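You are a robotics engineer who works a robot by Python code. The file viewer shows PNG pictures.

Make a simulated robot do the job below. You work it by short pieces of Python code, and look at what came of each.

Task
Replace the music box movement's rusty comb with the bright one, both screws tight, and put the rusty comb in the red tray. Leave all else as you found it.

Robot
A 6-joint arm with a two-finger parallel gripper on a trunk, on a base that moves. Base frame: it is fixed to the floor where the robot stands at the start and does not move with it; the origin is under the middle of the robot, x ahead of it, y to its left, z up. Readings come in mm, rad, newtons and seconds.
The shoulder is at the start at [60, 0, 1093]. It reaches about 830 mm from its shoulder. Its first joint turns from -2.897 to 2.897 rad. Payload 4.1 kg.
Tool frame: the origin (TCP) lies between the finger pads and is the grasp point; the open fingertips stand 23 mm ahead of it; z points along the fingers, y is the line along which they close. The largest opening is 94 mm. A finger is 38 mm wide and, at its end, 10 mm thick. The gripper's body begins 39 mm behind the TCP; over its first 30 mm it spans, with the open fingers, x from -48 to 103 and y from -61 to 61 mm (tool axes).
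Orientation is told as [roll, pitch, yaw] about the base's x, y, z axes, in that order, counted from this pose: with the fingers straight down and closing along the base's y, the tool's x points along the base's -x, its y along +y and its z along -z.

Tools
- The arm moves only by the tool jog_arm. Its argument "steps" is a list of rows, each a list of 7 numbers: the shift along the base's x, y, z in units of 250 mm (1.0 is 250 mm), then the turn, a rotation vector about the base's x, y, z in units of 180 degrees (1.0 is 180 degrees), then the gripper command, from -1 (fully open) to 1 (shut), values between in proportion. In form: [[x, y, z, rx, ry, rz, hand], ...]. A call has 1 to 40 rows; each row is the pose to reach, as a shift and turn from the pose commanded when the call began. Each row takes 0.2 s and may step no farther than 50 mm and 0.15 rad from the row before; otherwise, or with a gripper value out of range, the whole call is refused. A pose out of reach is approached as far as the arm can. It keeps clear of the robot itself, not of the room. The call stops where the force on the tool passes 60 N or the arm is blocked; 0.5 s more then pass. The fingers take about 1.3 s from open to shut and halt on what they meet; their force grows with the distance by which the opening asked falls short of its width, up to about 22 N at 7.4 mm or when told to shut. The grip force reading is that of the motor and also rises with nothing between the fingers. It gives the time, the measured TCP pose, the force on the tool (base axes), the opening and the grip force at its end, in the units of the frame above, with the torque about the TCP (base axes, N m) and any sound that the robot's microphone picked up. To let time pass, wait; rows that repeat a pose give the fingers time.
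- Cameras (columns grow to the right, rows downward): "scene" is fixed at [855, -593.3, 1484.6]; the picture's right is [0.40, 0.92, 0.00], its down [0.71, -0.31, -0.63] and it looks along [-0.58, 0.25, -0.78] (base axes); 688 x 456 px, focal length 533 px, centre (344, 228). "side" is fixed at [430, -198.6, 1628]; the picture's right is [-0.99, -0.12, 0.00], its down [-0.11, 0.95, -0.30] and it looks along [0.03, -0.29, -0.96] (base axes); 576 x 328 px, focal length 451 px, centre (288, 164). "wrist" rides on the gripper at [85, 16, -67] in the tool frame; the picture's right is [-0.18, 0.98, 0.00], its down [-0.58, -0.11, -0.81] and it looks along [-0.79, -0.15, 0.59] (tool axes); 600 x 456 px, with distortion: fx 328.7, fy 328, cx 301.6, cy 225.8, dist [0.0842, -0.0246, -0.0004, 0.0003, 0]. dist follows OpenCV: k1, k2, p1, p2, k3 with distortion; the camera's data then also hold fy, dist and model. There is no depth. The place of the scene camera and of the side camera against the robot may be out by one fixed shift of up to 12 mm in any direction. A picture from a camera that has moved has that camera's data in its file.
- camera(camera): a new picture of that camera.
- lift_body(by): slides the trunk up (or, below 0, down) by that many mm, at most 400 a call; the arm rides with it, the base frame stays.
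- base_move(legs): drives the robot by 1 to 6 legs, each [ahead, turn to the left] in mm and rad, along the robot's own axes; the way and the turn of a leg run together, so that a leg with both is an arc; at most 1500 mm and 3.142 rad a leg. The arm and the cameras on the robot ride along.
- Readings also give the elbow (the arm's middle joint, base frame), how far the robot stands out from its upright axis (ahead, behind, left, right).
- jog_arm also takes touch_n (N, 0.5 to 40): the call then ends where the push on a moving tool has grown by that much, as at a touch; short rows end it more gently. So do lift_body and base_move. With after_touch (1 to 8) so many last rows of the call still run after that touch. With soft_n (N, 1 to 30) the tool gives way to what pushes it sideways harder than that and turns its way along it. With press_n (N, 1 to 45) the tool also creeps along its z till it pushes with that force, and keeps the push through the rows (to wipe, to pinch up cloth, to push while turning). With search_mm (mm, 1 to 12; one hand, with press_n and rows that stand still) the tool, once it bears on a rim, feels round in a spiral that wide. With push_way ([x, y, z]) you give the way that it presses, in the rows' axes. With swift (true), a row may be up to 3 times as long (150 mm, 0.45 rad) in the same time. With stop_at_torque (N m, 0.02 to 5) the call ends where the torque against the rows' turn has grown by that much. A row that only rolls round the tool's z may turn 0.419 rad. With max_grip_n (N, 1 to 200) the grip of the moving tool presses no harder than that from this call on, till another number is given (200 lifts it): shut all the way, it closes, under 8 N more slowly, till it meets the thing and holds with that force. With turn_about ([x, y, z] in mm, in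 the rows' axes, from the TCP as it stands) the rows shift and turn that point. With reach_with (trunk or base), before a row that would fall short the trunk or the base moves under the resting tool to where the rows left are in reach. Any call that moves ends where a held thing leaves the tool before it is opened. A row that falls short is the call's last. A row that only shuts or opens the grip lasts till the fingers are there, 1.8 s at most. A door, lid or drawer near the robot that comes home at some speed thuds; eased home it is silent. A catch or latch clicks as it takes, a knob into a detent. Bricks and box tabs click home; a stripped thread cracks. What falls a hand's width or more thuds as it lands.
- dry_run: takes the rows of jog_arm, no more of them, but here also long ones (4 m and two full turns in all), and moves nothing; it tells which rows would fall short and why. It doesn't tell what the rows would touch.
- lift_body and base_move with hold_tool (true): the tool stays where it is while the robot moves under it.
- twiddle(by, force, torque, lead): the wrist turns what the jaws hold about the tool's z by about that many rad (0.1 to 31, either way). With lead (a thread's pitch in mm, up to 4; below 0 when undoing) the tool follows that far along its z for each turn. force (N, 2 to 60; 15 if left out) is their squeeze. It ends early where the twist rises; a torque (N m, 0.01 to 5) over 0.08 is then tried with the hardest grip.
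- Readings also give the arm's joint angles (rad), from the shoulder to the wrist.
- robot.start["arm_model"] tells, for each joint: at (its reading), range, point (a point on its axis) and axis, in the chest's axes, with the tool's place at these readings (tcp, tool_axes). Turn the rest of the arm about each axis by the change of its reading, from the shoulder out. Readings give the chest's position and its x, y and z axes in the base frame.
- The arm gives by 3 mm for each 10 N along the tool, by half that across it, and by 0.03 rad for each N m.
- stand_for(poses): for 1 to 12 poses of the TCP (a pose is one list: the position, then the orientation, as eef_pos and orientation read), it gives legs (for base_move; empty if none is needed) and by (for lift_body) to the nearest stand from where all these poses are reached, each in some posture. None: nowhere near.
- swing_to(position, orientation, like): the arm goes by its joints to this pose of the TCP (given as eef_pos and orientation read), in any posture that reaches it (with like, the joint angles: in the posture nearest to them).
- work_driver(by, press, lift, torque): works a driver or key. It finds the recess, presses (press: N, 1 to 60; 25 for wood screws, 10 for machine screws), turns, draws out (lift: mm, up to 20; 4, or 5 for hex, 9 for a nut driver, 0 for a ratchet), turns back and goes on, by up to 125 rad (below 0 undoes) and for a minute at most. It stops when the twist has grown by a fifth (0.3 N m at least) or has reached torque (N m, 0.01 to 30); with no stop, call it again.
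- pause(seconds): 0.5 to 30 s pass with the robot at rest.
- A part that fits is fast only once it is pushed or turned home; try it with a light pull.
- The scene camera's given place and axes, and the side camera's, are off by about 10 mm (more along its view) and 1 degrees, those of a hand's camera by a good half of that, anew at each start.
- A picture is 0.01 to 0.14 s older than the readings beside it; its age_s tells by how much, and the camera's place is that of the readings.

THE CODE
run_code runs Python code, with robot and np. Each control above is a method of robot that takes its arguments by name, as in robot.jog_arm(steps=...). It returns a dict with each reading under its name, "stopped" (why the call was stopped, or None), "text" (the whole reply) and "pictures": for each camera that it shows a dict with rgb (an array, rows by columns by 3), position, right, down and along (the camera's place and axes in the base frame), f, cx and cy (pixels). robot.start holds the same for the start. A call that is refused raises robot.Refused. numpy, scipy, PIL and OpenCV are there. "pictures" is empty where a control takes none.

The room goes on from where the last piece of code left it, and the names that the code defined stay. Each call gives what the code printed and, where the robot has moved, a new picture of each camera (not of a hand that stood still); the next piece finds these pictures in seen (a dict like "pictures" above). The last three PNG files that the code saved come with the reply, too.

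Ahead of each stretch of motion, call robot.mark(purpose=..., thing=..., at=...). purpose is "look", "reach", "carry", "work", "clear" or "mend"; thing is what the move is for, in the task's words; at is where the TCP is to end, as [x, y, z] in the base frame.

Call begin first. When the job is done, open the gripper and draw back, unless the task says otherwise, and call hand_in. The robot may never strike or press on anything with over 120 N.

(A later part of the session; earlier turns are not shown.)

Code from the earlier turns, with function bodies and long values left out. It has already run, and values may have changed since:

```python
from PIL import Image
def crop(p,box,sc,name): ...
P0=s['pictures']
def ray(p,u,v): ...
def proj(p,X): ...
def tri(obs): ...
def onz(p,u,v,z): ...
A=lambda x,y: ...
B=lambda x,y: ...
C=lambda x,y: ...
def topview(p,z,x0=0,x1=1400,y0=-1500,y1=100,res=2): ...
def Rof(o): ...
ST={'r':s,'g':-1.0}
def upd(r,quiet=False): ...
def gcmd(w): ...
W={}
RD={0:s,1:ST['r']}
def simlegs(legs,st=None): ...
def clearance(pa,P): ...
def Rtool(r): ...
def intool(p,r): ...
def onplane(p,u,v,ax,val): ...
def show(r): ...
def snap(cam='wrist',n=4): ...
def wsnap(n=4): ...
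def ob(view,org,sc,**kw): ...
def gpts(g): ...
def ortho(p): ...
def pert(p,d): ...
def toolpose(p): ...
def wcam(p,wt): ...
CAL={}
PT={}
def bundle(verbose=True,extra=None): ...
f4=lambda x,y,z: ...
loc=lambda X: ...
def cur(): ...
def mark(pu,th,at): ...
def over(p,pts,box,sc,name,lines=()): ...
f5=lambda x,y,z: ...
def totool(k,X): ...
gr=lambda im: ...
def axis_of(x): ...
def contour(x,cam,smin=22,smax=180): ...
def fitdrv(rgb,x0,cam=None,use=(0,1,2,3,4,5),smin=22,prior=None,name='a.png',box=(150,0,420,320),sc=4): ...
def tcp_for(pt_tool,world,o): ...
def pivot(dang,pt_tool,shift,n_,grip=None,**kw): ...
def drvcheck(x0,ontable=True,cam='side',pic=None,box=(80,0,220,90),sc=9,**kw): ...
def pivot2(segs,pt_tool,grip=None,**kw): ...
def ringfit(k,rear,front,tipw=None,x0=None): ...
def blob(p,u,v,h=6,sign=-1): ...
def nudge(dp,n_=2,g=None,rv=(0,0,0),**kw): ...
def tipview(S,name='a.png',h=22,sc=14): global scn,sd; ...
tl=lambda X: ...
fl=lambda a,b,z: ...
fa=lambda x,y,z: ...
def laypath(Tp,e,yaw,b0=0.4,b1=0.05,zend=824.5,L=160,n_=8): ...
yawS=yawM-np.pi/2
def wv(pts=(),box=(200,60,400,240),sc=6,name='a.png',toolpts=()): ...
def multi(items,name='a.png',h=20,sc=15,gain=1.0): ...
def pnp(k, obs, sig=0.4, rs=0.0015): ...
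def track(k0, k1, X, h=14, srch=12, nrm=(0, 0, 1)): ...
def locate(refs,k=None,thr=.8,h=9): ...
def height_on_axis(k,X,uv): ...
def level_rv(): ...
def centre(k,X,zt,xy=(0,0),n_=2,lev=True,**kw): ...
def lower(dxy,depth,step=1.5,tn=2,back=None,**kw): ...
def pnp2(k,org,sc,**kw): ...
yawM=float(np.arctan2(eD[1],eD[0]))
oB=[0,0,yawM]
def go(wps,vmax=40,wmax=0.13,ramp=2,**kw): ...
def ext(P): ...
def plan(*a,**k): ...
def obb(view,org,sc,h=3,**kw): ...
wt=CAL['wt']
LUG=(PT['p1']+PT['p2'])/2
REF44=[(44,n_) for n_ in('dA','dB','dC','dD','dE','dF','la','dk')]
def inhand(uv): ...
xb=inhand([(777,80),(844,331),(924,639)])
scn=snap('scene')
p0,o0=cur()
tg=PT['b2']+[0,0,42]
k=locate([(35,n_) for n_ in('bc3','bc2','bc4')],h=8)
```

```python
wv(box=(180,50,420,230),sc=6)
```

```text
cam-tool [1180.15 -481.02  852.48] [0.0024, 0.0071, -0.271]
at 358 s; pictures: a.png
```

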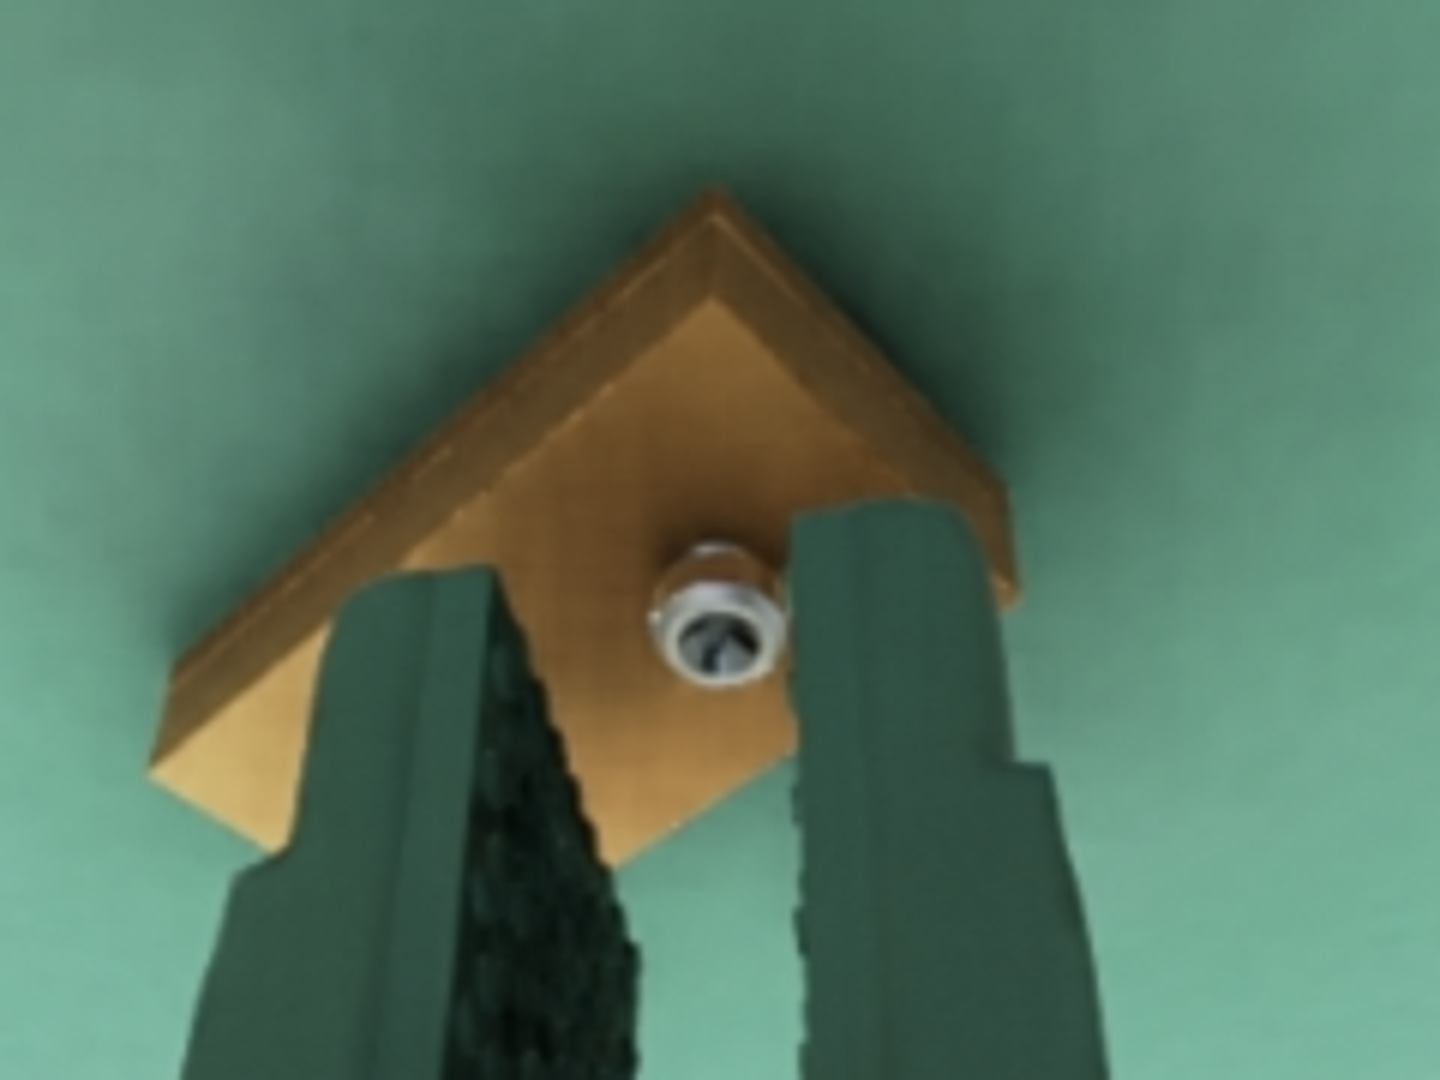

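```python
pnp2(55,(180,50),6,bc3=(715,297),bc2=(148,772),bc4=(1020,597))
H=onz(CAL[55],180+719/6,50+644/6,PT['b2'][2]+7.8);print(H-PT['b2'],totool(55,H))
centre(55,H,19.2,n_=3,lev=False);wsnap(2);wv(box=(240,110,360,210),sc=7,name='b.png')
r=upd(robot.jog_arm(steps=[[0,0,0,0,0,0,1.0]]*2,max_grip_n=15));ST['g']=1.0
mark('carry','screw',PT['u1']+[0,0,24])
if r['grip_width']>6: r=nudge([0,0,14],3)
wsnap();wv(box=(240,110,360,210),sc=9)
```

```text
pnp [-1.39  0.32  0.9 ] [-0.01  0.02  0.02] res [-0.26  0.23 -0.17  0.03  0.44 -0.3 ]
[-0.89  0.99  7.8 ] [ 0.7   1.58 33.06]
dp [ -0.34   1.76 -13.85] rv [0.0, 0.0, 0.0]
t 359.3 pos [1179.2, -480.0, 839.4] ori [0.0, 0.006, -0.271] F [-0.6, -0.8, -0.7] M [-0.01, 0.02, 0.02] w 15.6 gf 0.1 stop None
   q [-1.065, 0.784, 0.0, 1.841, -0.005, 0.524, -0.51] base [883.8, -110.6, -1.85] trunk [-523.0, 67.0]
   >> joints allow a turn about the tool's z of: [3.491, -2.443]
W 56
cam-tool [1180.66 -479.74  838.45] [0.0024, 0.0075, -0.2701]
t 360.5 pos [1179.1, -479.8, 839.4] ori [0.0, 0.006, -0.271] F [0.2, -0.6, -0.7] M [0.01, 0.02, 0.01] w 8.2 gf 15.5 stop None
   q [-1.065, 0.782, 0.0, 1.841, -0.005, 0.524, -0.51] base [883.8, -110.6, -1.85] trunk [-523.0, 67.0]
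   >> mean force: [-0.06, -0.16, -0.16] | joints allow a turn about the tool's z of: [3.491, -2.443]
t 361.6 pos [1179.5, -478.9, 852.9] ori [0.0, 0.006, -0.271] F [0.6, -0.4, -0.2] M [0.0, 0.01, 0.02] w 8.2 gf 15.6 stop None
   q [-1.066, 0.747, 0.0, 1.854, -0.005, 0.548, -0.51] base [883.8, -110.6, -1.85] trunk [-523.0, 67.0]
   >> joints allow a turn about the tool's z of: [3.491, -2.443]
W 57
cam-tool [1179.35 -479.05  852.45] [0.0014, 0.0064, -0.2691]
at 362 s; pictures: scene, wrist, side, b.png, a.png
```

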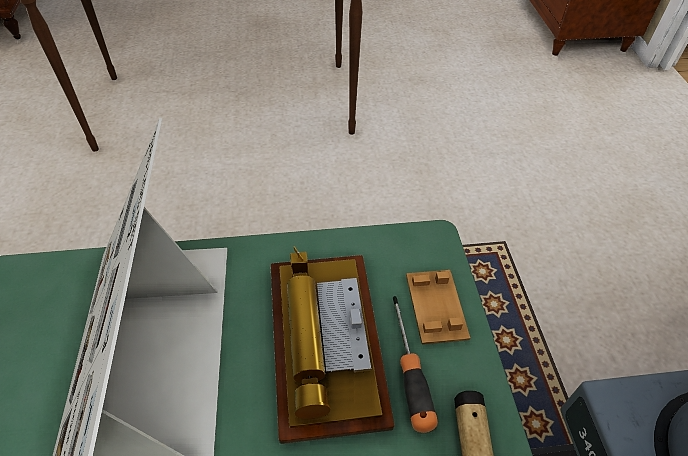

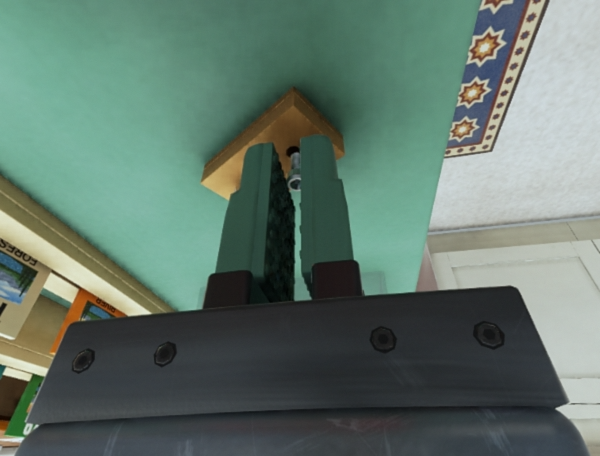

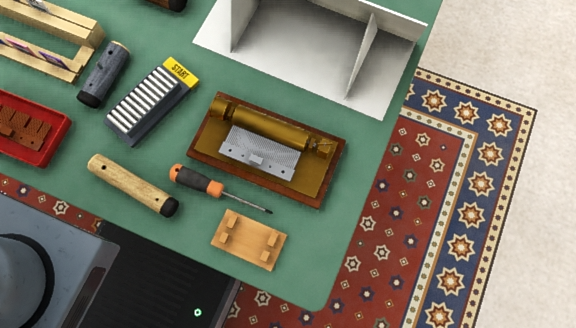

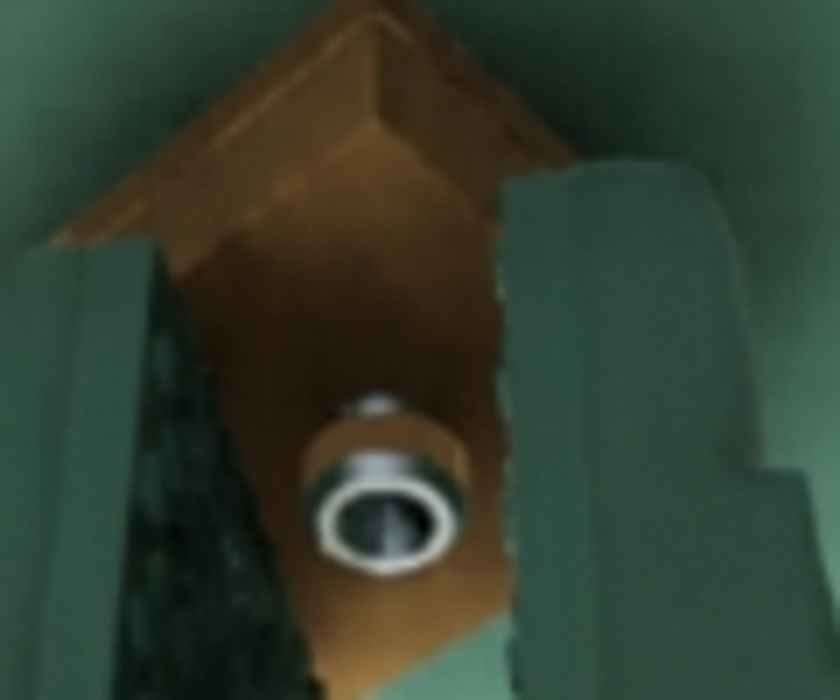

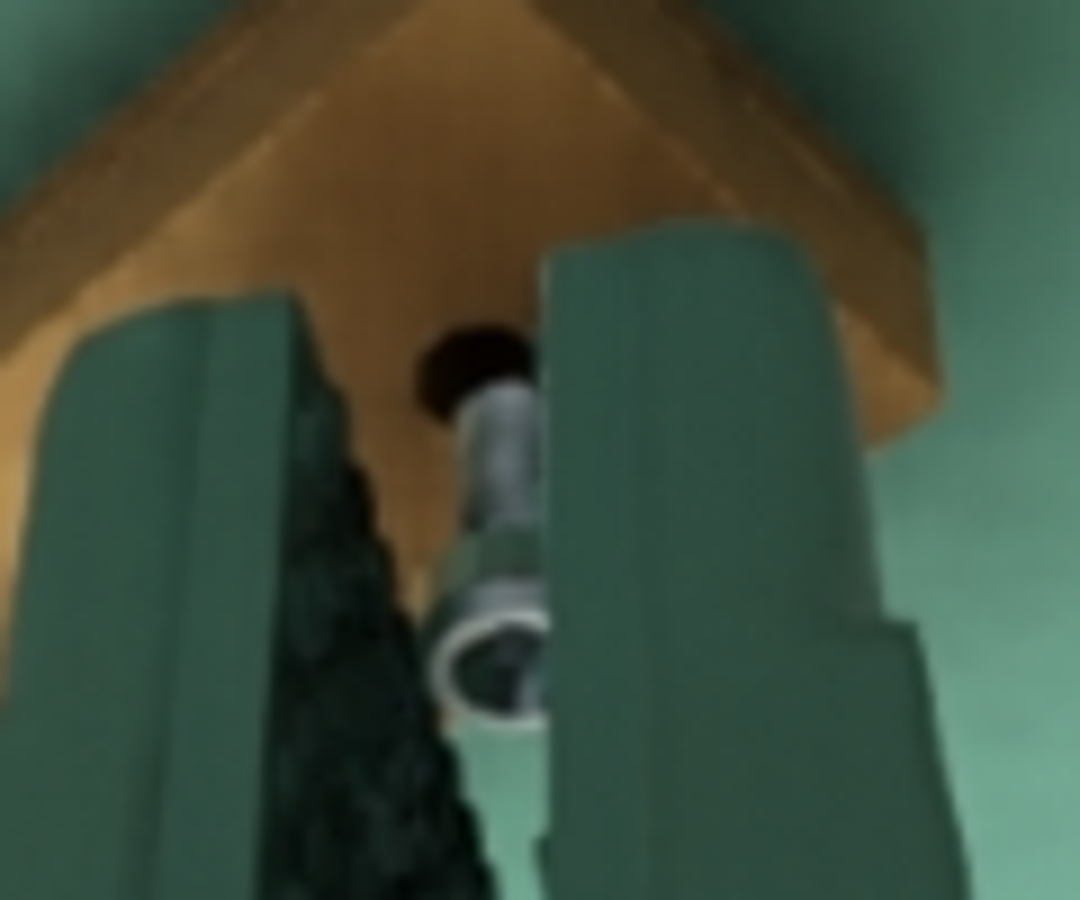

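```python
k=locate([(55,'bc2'),(55,'bc4'),(55,'bc3')],k=56,h=7,thr=.7);H=onz(CAL[56],240+386/7,110+526/7,PT['b2'][2]+7.8);SH=totool(56,H);print('head in tool',SH)
PT['o1']=np.r_[PT['u1'][:2],PT['p1'][2]]
p0,o0=cur();tg=PT['o1']+[0,0,42]
r=go([(p0+[0,0,20],None,None),(p0+[-40,5,80],None,None),(tg+[50,0,45],[0,0,yawS],None),(tg+[0,0,18],None,None),(tg,None,None)],vmax=42,ramp=2)
wsnap();k=locate([(32,n_) for n_ in('brass1','wood1')],h=10);print(totool(k,PT['o1']))
wv(box=(100,20,600,260),sc=3.5)
```

```text
bc2 [195.86 203.42] 0.99; bc4 [352.92 161.64] 0.83; bc3 [292.6 126.6] 0.77; pnp [-1.02  0.23  1.27] [ 0.3  -0.29 -0.5 ] res [ 0.49 -2.52 -2.61  8.29  1.86 -5.01]
head in tool [-0.81 -0.54 19.6 ]
t 366.1 pos [476.8, -415.5, 890.8] ori [0.006, -0.001, -1.84] F [-0.3, -0.2, -0.5] M [0.0, 0.03, 0.0] w 8.2 gf 16.2 stop None
   q [0.723, 0.696, 0.0, 1.785, 0.007, 0.663, -0.738] base [883.8, -110.6, -1.85] trunk [-523.0, 67.0]
   >> joints allow a turn about the tool's z of: [3.665, -2.269]
W 58
brass1 [140.85 101.38] 0.99; wood1 [98.58 66.57] 0.99; pnp [ 0.32  1.07 -0.65] [ 0.01 -0.01 -0.01] res [-0.12  0.07  0.11 -0.12]
[-1.06  2.13 41.58]
cam-tool [ 476.63 -416.04  891.17] [0.0062, -0.0006, -1.8413]
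at 366 s; pictures: scene, wrist, side, a.png
```

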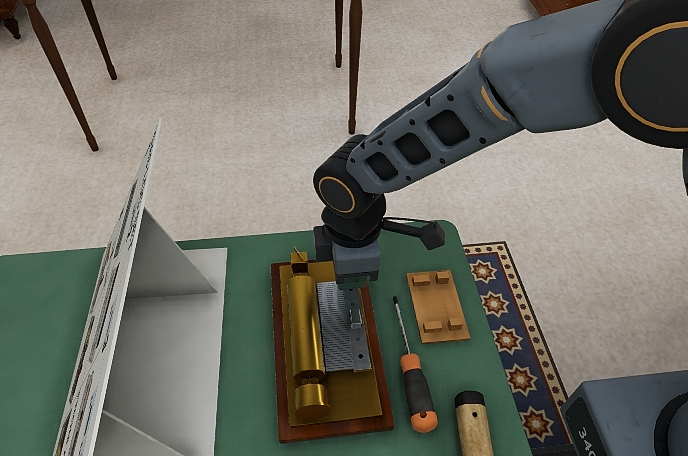

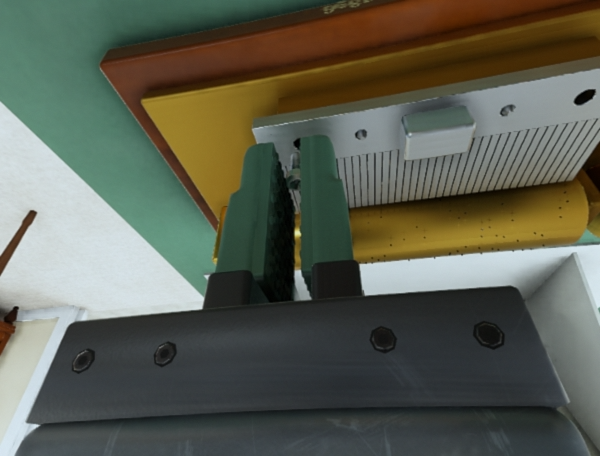

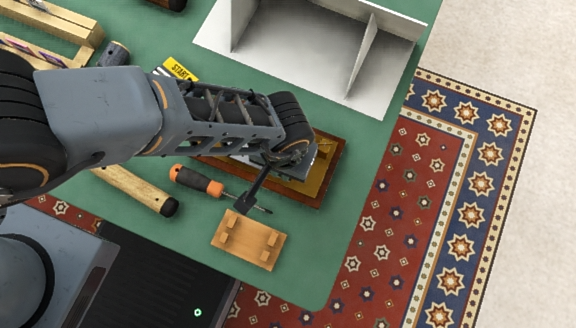

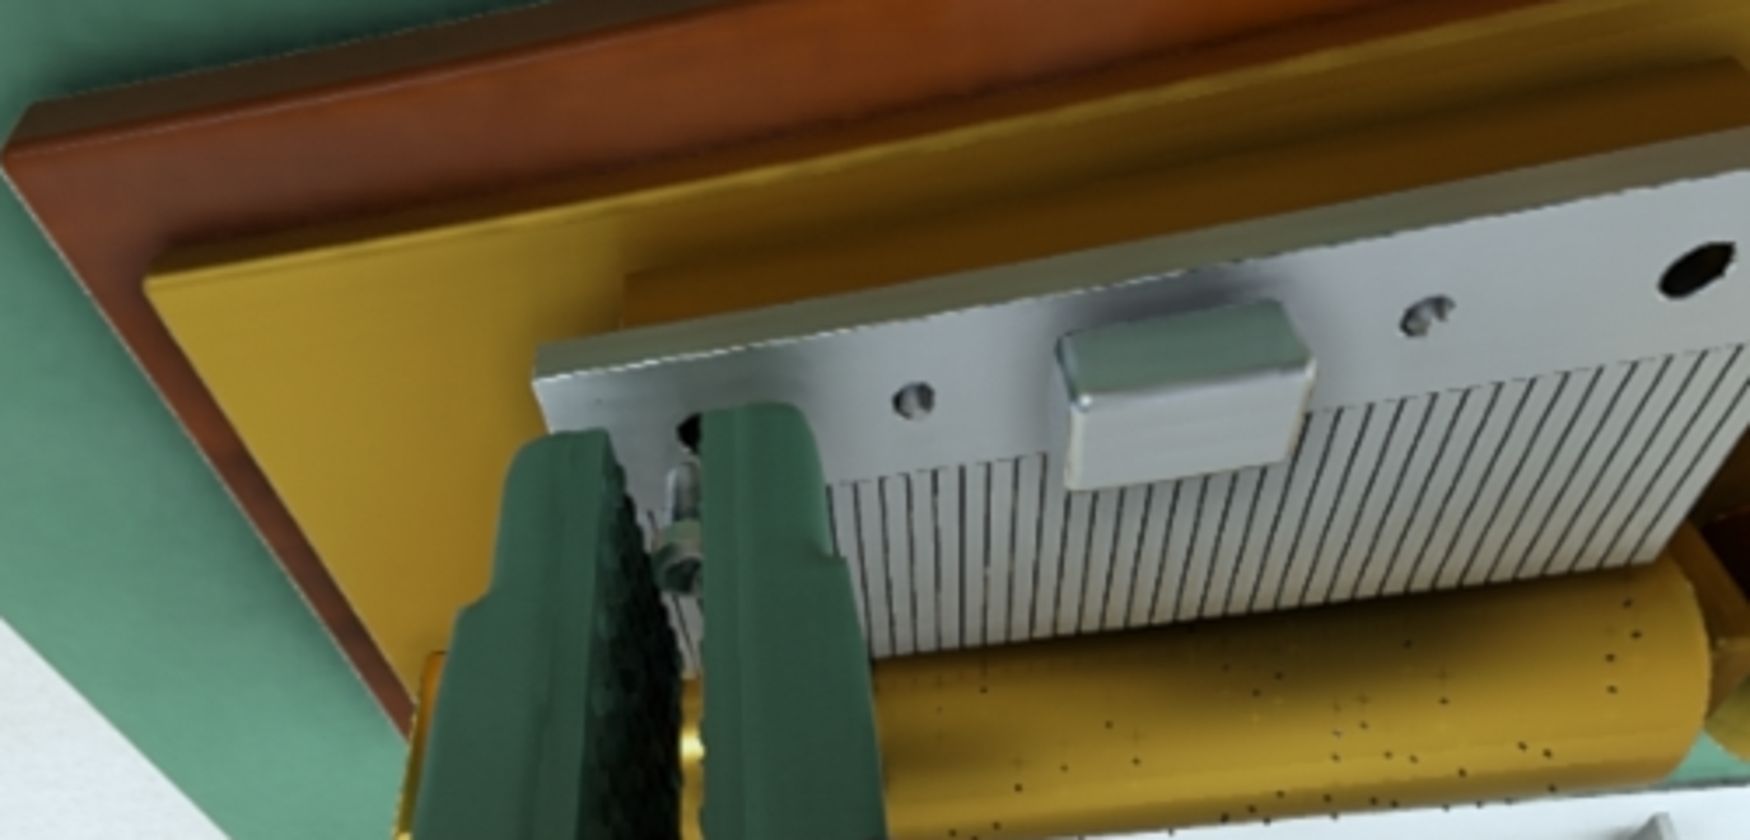

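```python
pnp2(56,(0,0),1,bc2=(195.9,203.4),bc3=(293.7,127.1));H=onz(CAL[56],240+386/7,110+526/7,PT['b2'][2]+7.8);SH=totool(56,H);print('head in tool',SH)
top=onplane(wt,297.3,184.2,2,SH[2]);tp=onplane(wt,296.3,152.3,2,SH[2]+15.5)-[2.3,.45,0];print(top,tp)
pnp2(58,(100,20),3.5,p1=(913,400),p2=(1427,316),o2=(1697,269),rc1=(531,380),brass1=(143,285));print(totool(58,PT['o1']))
SX=(float(tp[0]),0.3)
centre(58,PT['o1'],37.3,SX,n_=2,lev=False);wsnap()
REF58=[(58,n_) for n_ in('p1','p2','rc1','brass1')]
k=locate(REF58,h=9);print(totool(k,PT['o1']),SX)
wv(box=(240,110,360,210),sc=9)
```

```text
pnp [-2.2   1.18  0.8 ] [-0.01  0.01 -0.01] res [-0.24  0.16  0.19 -0.16]
head in tool [-0.13 -0.4  18.94]
[ 0.22  0.51 18.94] [ 0.04  0.   34.44]
pnp [0.83 0.36 0.22] [ 0.08  0.01 -0.14] res [ 0.03  0.66 -0.61 -0.32  0.1  -0.18  1.35  1.13 -0.83 -1.38]
[-0.67  1.71 42.36]
dp [ 1.2  -1.07 -5.05] rv [0.0, 0.0, 0.0]
t 366.7 pos [479.5, -418.0, 885.9] ori [0.004, -0.001, -1.838] F [0.2, 0.0, 0.5] M [0.02, 0.01, 0.0] w 8.2 gf 15.5 stop None
   q [0.717, 0.705, 0.0, 1.789, 0.007, 0.649, -0.733] base [883.8, -110.6, -1.85] trunk [-523.0, 67.0]
   >> joints allow a turn about the tool's z of: [3.665, -2.269]
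W 59
p1 [358.85 138.56] 0.96; p2 [508.76 113.83] 0.97; rc1 [248.01 132.77] 0.99; brass1 [132.76 101.91] 1.0; pnp [0.43 0.54 0.97] [ 0.01 -0.01 -0.03] res [-0.03  0.08 -0.01 -0.02  0.17  0.17 -0.14 -0.24]
[ 0.97  0.56 38.46] (0.04275565236175982, 0.3)
cam-tool [ 477.61 -417.89  886.44] [0.0045, -0.0011, -1.84]
at 367 s; pictures: scene, wrist, side, a.png
```

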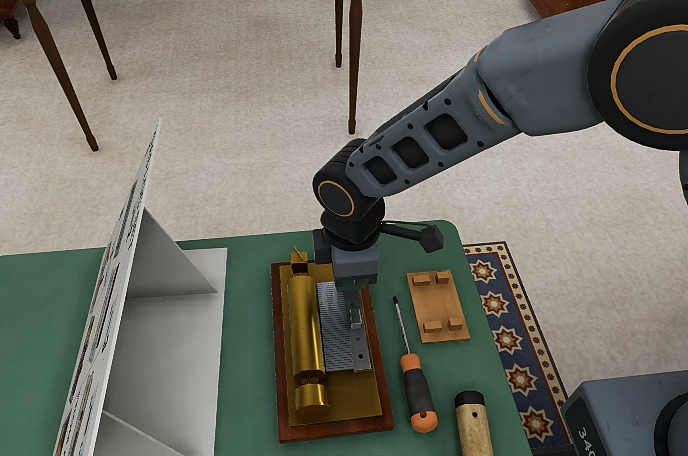

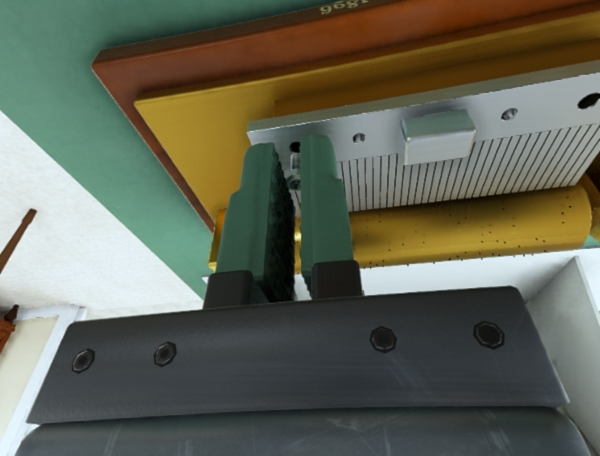

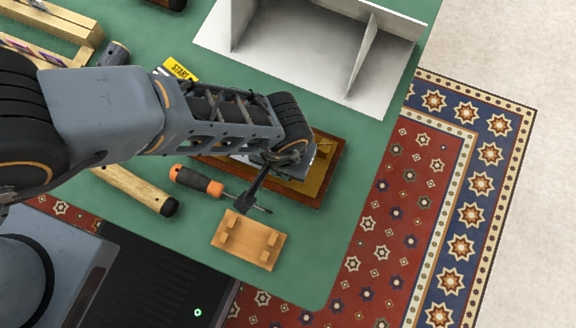

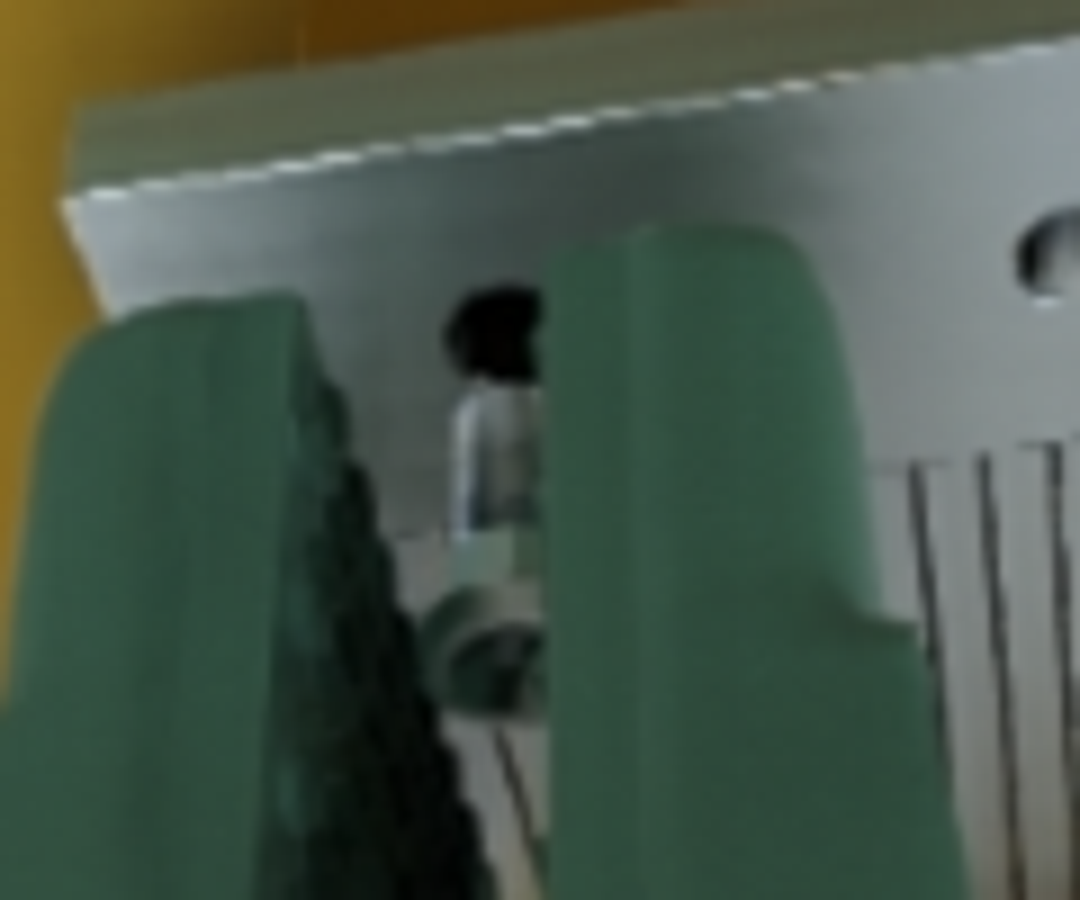

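```python
q=totool(59,PT['o1']);R,t=toolpose(W[59]);dxy=R@np.array([q[0]-SX[0],q[1]-SX[1],0]);dxy[2]=0
r=lower(dxy*.6,14,step=1.2,tn=3);wsnap()
k=locate(REF58,h=9);print(totool(k,PT['o1']),SX)
wv(box=(240,110,360,210),sc=9)
```

```text
t 369.2 pos [479.5, -417.1, 877.1] ori [0.004, -0.001, -1.838] F [-0.1, -0.2, -0.1] M [0.0, 0.0, -0.03] w 8.2 gf 15.0 stop stopped in row 10: the force on the tool changed by as much as was asked; the commanded pose now lies on the row's line, as far along as the tool got
   q [0.717, 0.728, 0.0, 1.787, 0.005, 0.628, -0.731] base [883.8, -110.6, -1.85] trunk [-523.0, 67.0]
   >> joints allow a turn about the tool's z of: [3.665, -2.269] | stopped in row 10: the force on the tool changed by as much as was asked; the commanded pose now lies on the row's line, as far along as the tool got
W 60
p1 [360.28 159.29] 0.92; p2 [517.63 135.48] 0.95; rc1 [240.76 147.06] 0.25; brass1 [124.97 119.02] 0.99; pnp [ 0.48  0.28 -1.01] [ 0.01 -0.02 -0.02] res [ 0.05  0.07 -0.04 -0.    0.02 -0.12]
[ 0.11 -0.01 27.56] (0.04275565236175982, 0.3)
cam-tool [ 478.38 -416.96  877.53] [0.0035, -0.002, -1.8393]
at 369 s; pictures: scene, wrist, side, a.png
```

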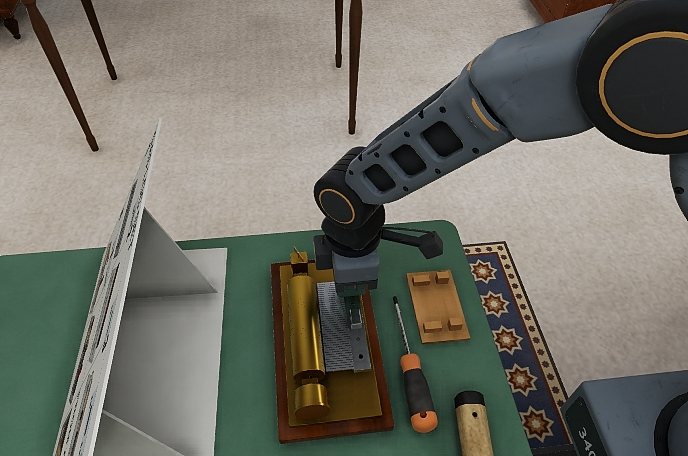

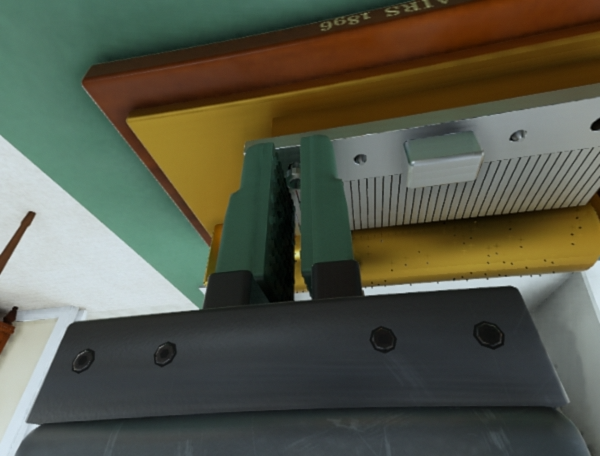

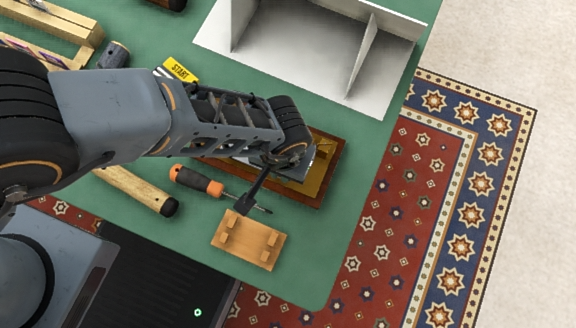

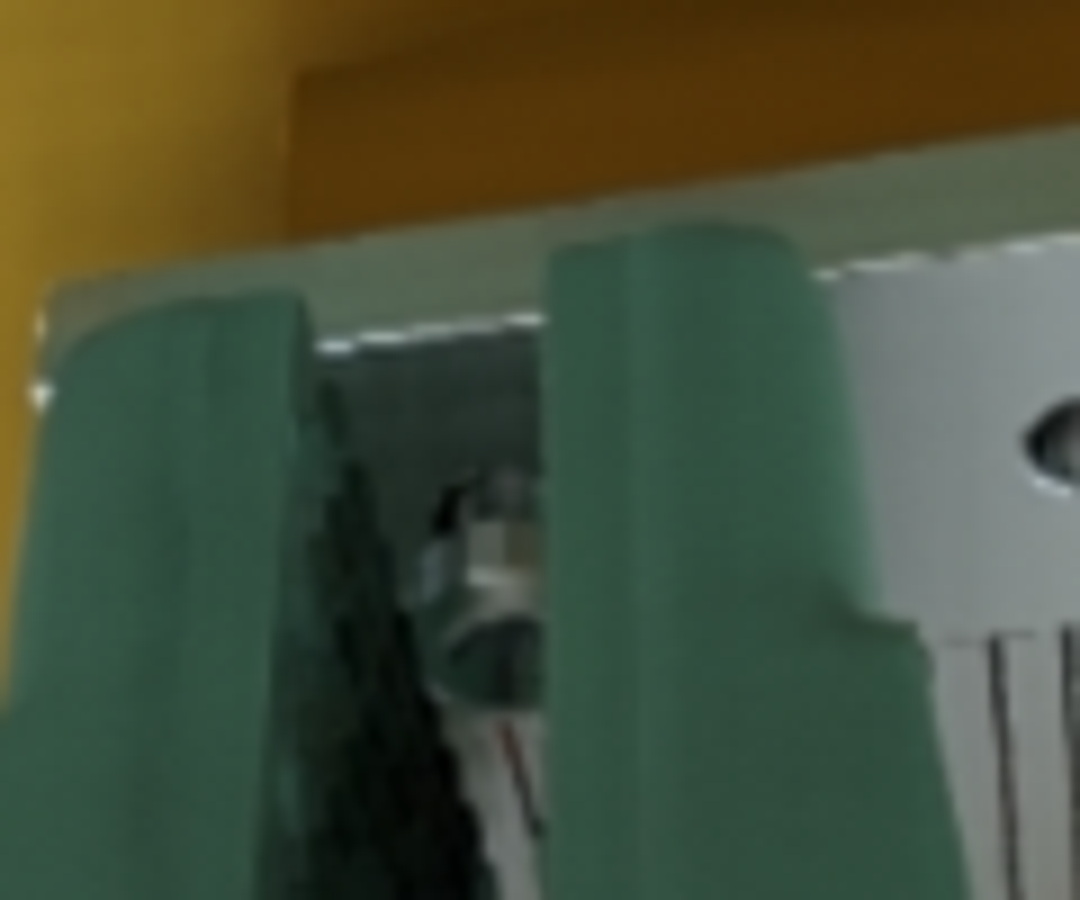

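```python
mark('work','screw',cur()[0]-[0,0,3.5])
r=nudge([0,0,-0.7],1,max_grip_n=200)
r=upd(robot.twiddle(by=12.6,force=15,lead=0.8))
wsnap();wv(box=(200,100,400,260),sc=6)
```

```text
t 369.4 pos [479.5, -417.1, 877.1] ori [0.004, -0.001, -1.84] F [-1.2, -0.4, 0.5] M [0.01, 0.02, 0.02] w 8.2 gf 16.0 stop None
   q [0.717, 0.728, 0.0, 1.787, 0.005, 0.628, -0.731] base [883.7, -110.6, -1.85] trunk [-523.0, 67.0]
   >> joints allow a turn about the tool's z of: [3.665, -2.269]
t 394.1 pos [479.6, -416.5, 875.2] ori [-0.005, 0.004, 1.256] F [0.0, 0.6, 0.2] M [0.05, -0.01, -0.05] w 15.6 gf 0.0 stop None
   q [0.719, 0.728, 0.0, 1.787, 0.01, 0.627, 2.449] base [883.8, -110.6, -1.85] trunk [-523.0, 67.0]
   >> mean force: [-0.12, 0.09, -0.1] | fingers rolled: 12.601 | strokes: 5
W 61
cam-tool [ 480.79 -416.06  875.67] [-0.0038, 0.0025, 1.2581]
at 394 s; pictures: scene, wrist, side, a.png
```

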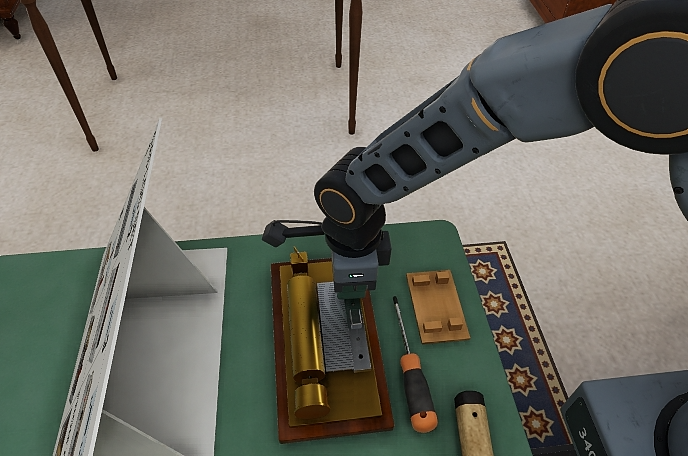

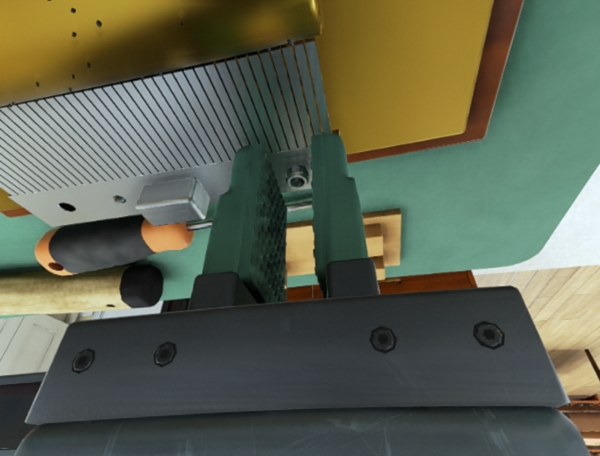

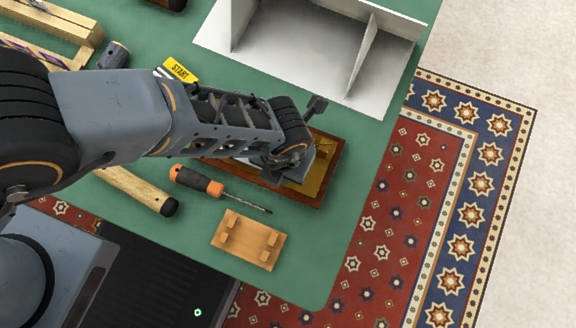

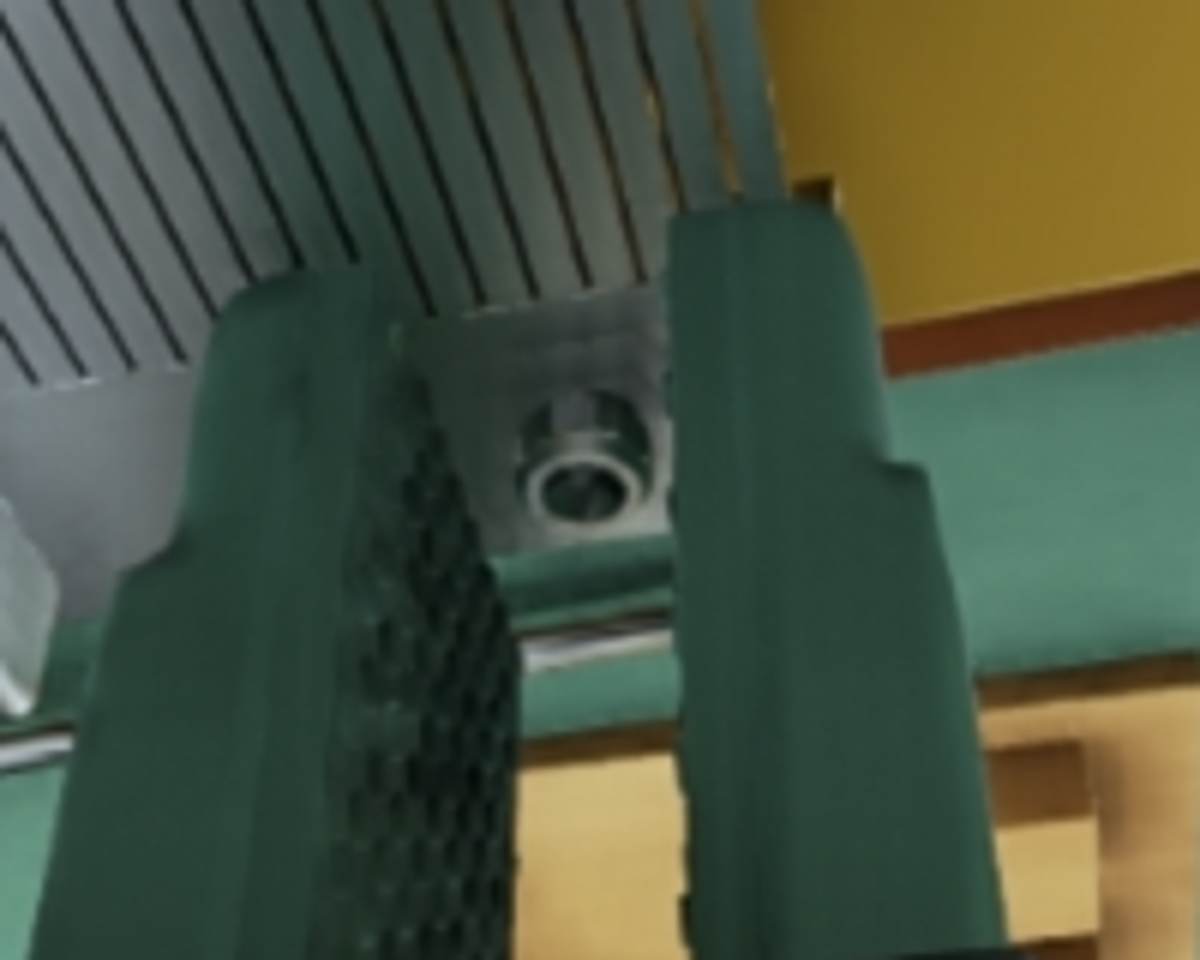

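```python
multi([(W[61],120,199),(W[61],67,207),(W[61],464,133)],'a.png')
pnp2(61,(0,0),1,o2=blob(W[61],67,207,12),p2=(120,199),brass1=(464.5,133.5))
H=height_on_axis(61,PT['u1'],(200+584/6,100+492/6));print(H-PT['u1'],totool(61,H),totool(61,PT['o1']),totool(61,PT['q1']))
```

```text
[(100, 179), (47, 187), (444, 113)]
pnp [-0.99 -1.16 -0.05] [-0.06 -0.06  0.1 ] res [ 0.08  0.05 -0.05  0.38 -0.03 -0.48]
[ 0.53 -0.3   1.  ] [-0.26  0.42 20.56] [-0.41  1.04 26.65] [ -1.31 -23.94  24.72]
at 394 s; pictures: a.png
```

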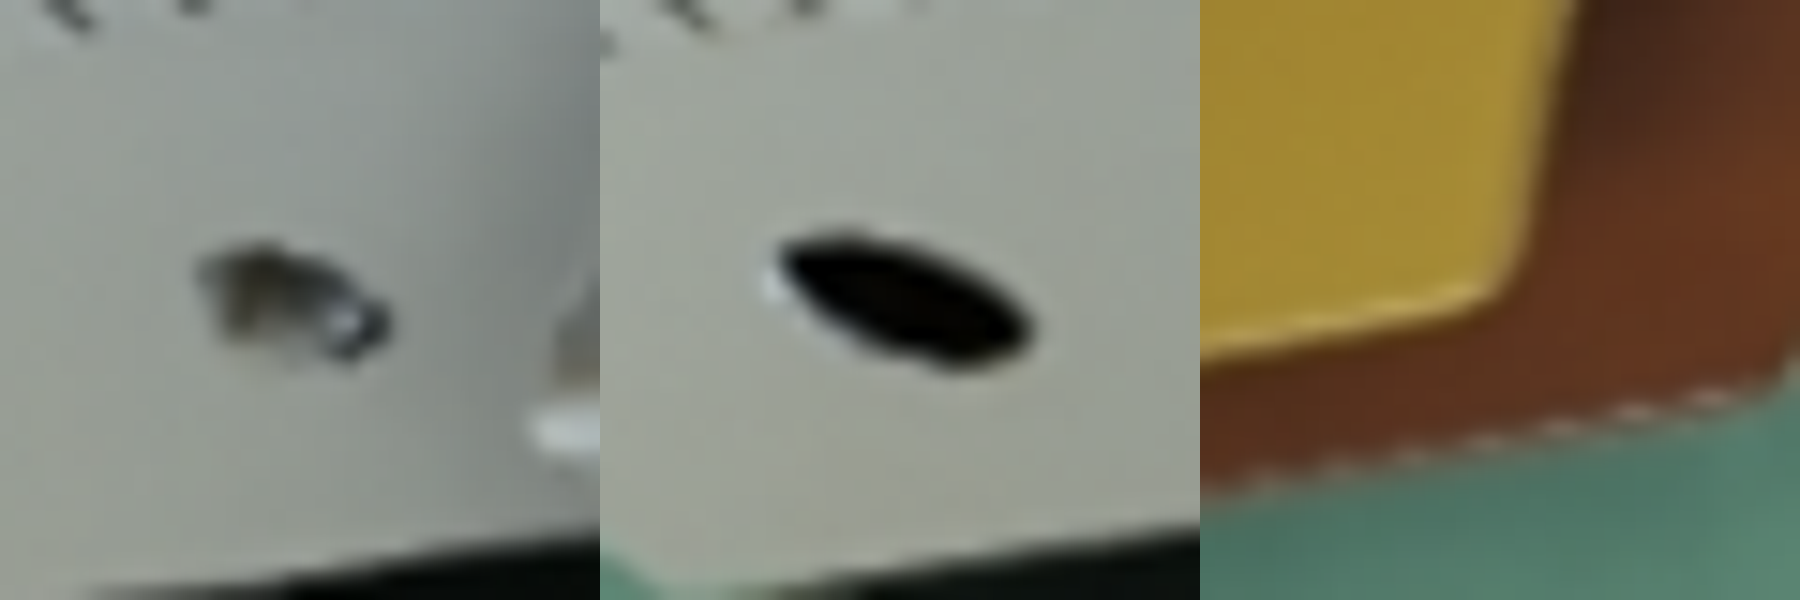

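```python
r=upd(robot.twiddle(by=18,force=15,lead=0.8))
wsnap();wv(box=(100,40,500,280),sc=4)
```

```text
t 437.0 pos [477.8, -416.8, 874.6] ori [0.01, 0.009, 2.087] F [-0.2, 0.3, 0.9] M [-0.03, -0.01, -0.01] w 14.4 gf 0.0 stop None
   q [0.719, 0.728, 0.0, 1.796, 0.014, 0.607, 1.614] base [883.8, -110.6, -1.85] trunk [-523.0, 67.0]
   >> mean force: [-0.21, 0.02, 0.0] | fingers rolled: 17.994 | strokes: 7
W 62
cam-tool [ 479.83 -415.22  874.01] [0.0127, 0.0094, 2.0885]
at 437 s; pictures: scene, wrist, side, a.png
```

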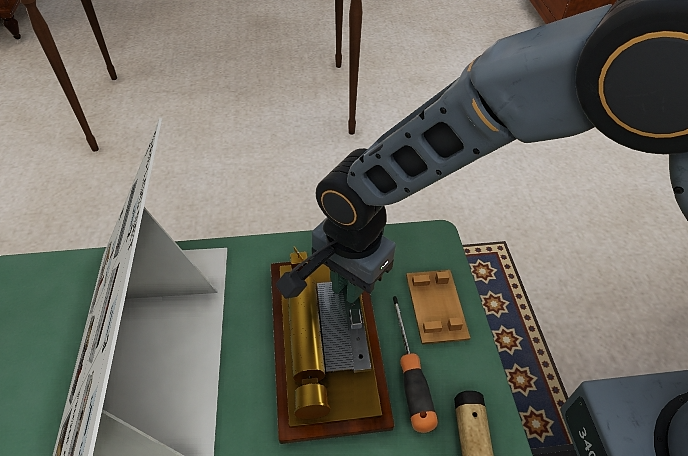

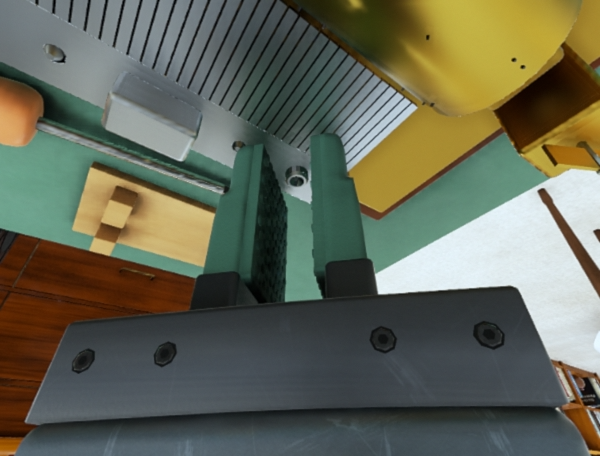

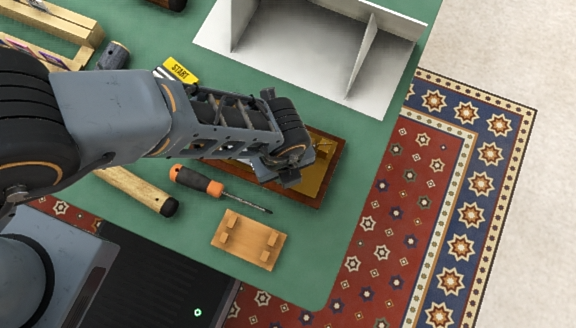

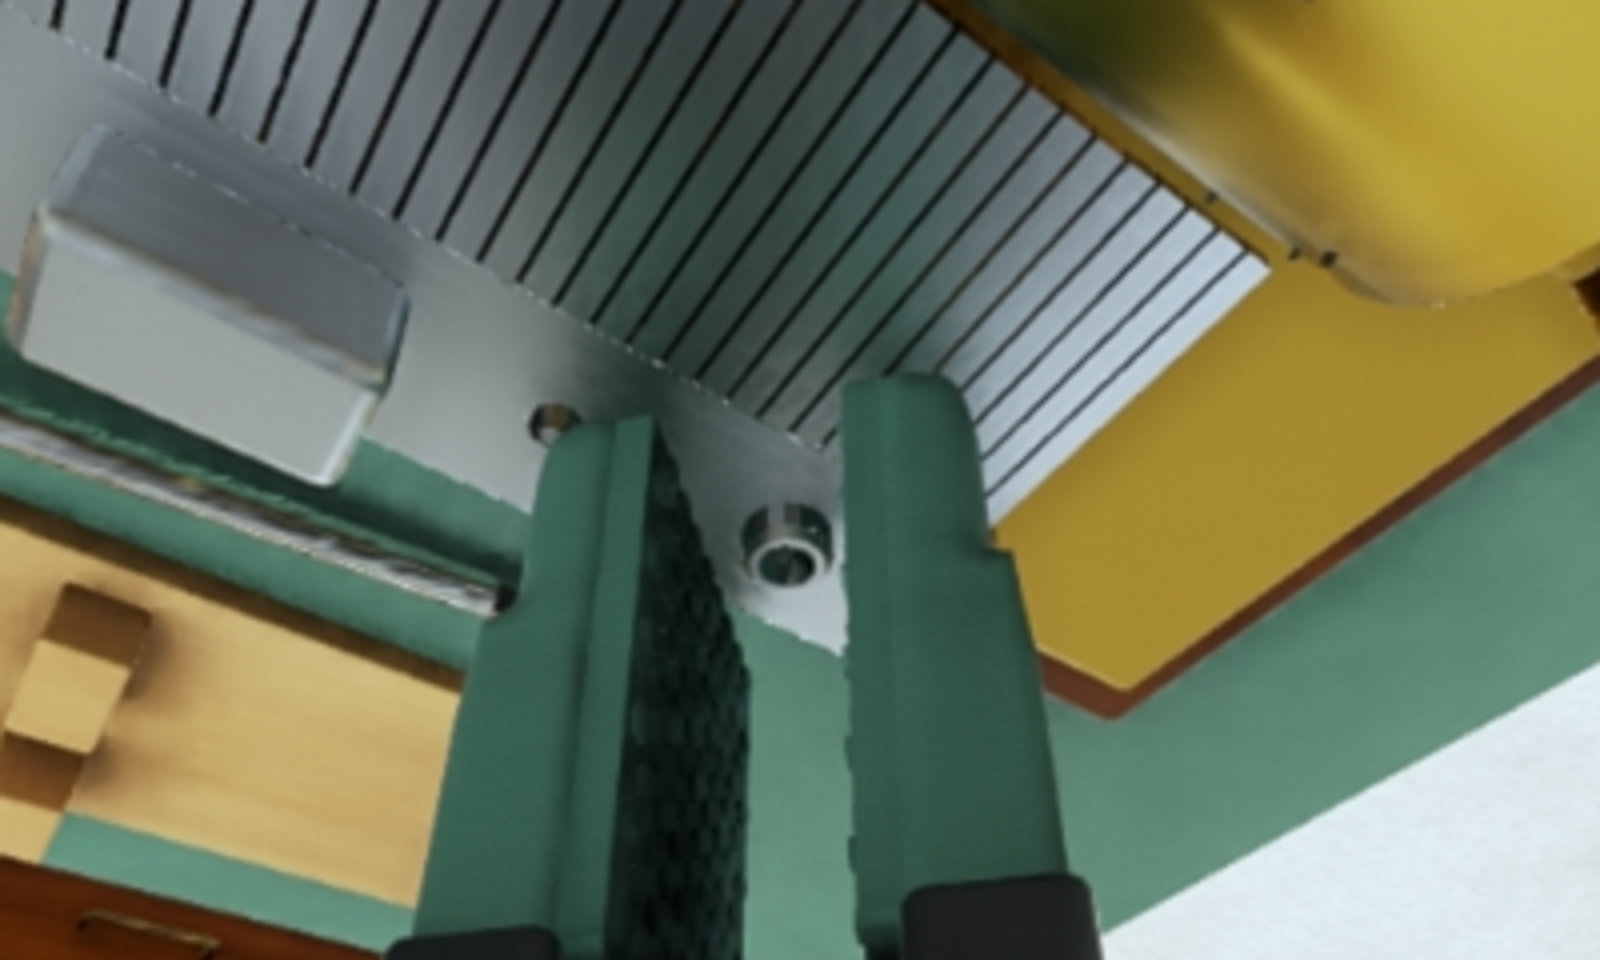

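```python
ST['g']=gcmd(16);ST['yaw']=-4.196
pnp(62,[('p1',(238.5,146)),('p2',(54,53)),('brass1',(381.5,212.5))])
print(height_on_axis(62,PT['o1'],(296.5,181.2)), totool(62,PT['s1']))
wv([],(200,100,420,260),5,'a.png')
print([ (k,np.round(RD[k]['eef_pos'],1).tolist(),RD[k]['orientation'],RD[k]['grip_width']) for k in range(56,63)])
print(oB,yawS,yawM)
```

```text
pnp [-0.14 -1.22 -0.23] [-0.03 -0.05  0.03] res [ 0.43 -0.35 -0.24  0.28 -0.14 -0.09]
[ 479.34 -416.5   852.54] [-0.7   0.31 22.15]
cam-tool [ 479.83 -415.22  874.01] [0.0127, 0.0094, 2.0885]
[(56, [1179.2, -480.0, 839.4], [0.0, 0.006, -0.271], 15.6), (57, [1179.5, -478.9, 852.9], [0.0, 0.006, -0.271], 8.2), (58, [476.8, -415.5, 890.8], [0.006, -0.001, -1.84], 8.2), (59, [479.5, -418.0, 885.9], [0.004, -0.001, -1.838], 8.2), (60, [479.5, -417.1, 877.1], [0.004, -0.001, -1.838], 8.2), (61, [479.6, -416.5, 875.2], [-0.005, 0.004, 1.256], 15.6), (62, [477.8, -416.8, 874.6], [0.01, 0.009, 2.087], 14.4)]
[0, 0, -0.2744168510528054] -1.8451806362525405 -0.2744168510528054
at 437 s; pictures: a.png
```

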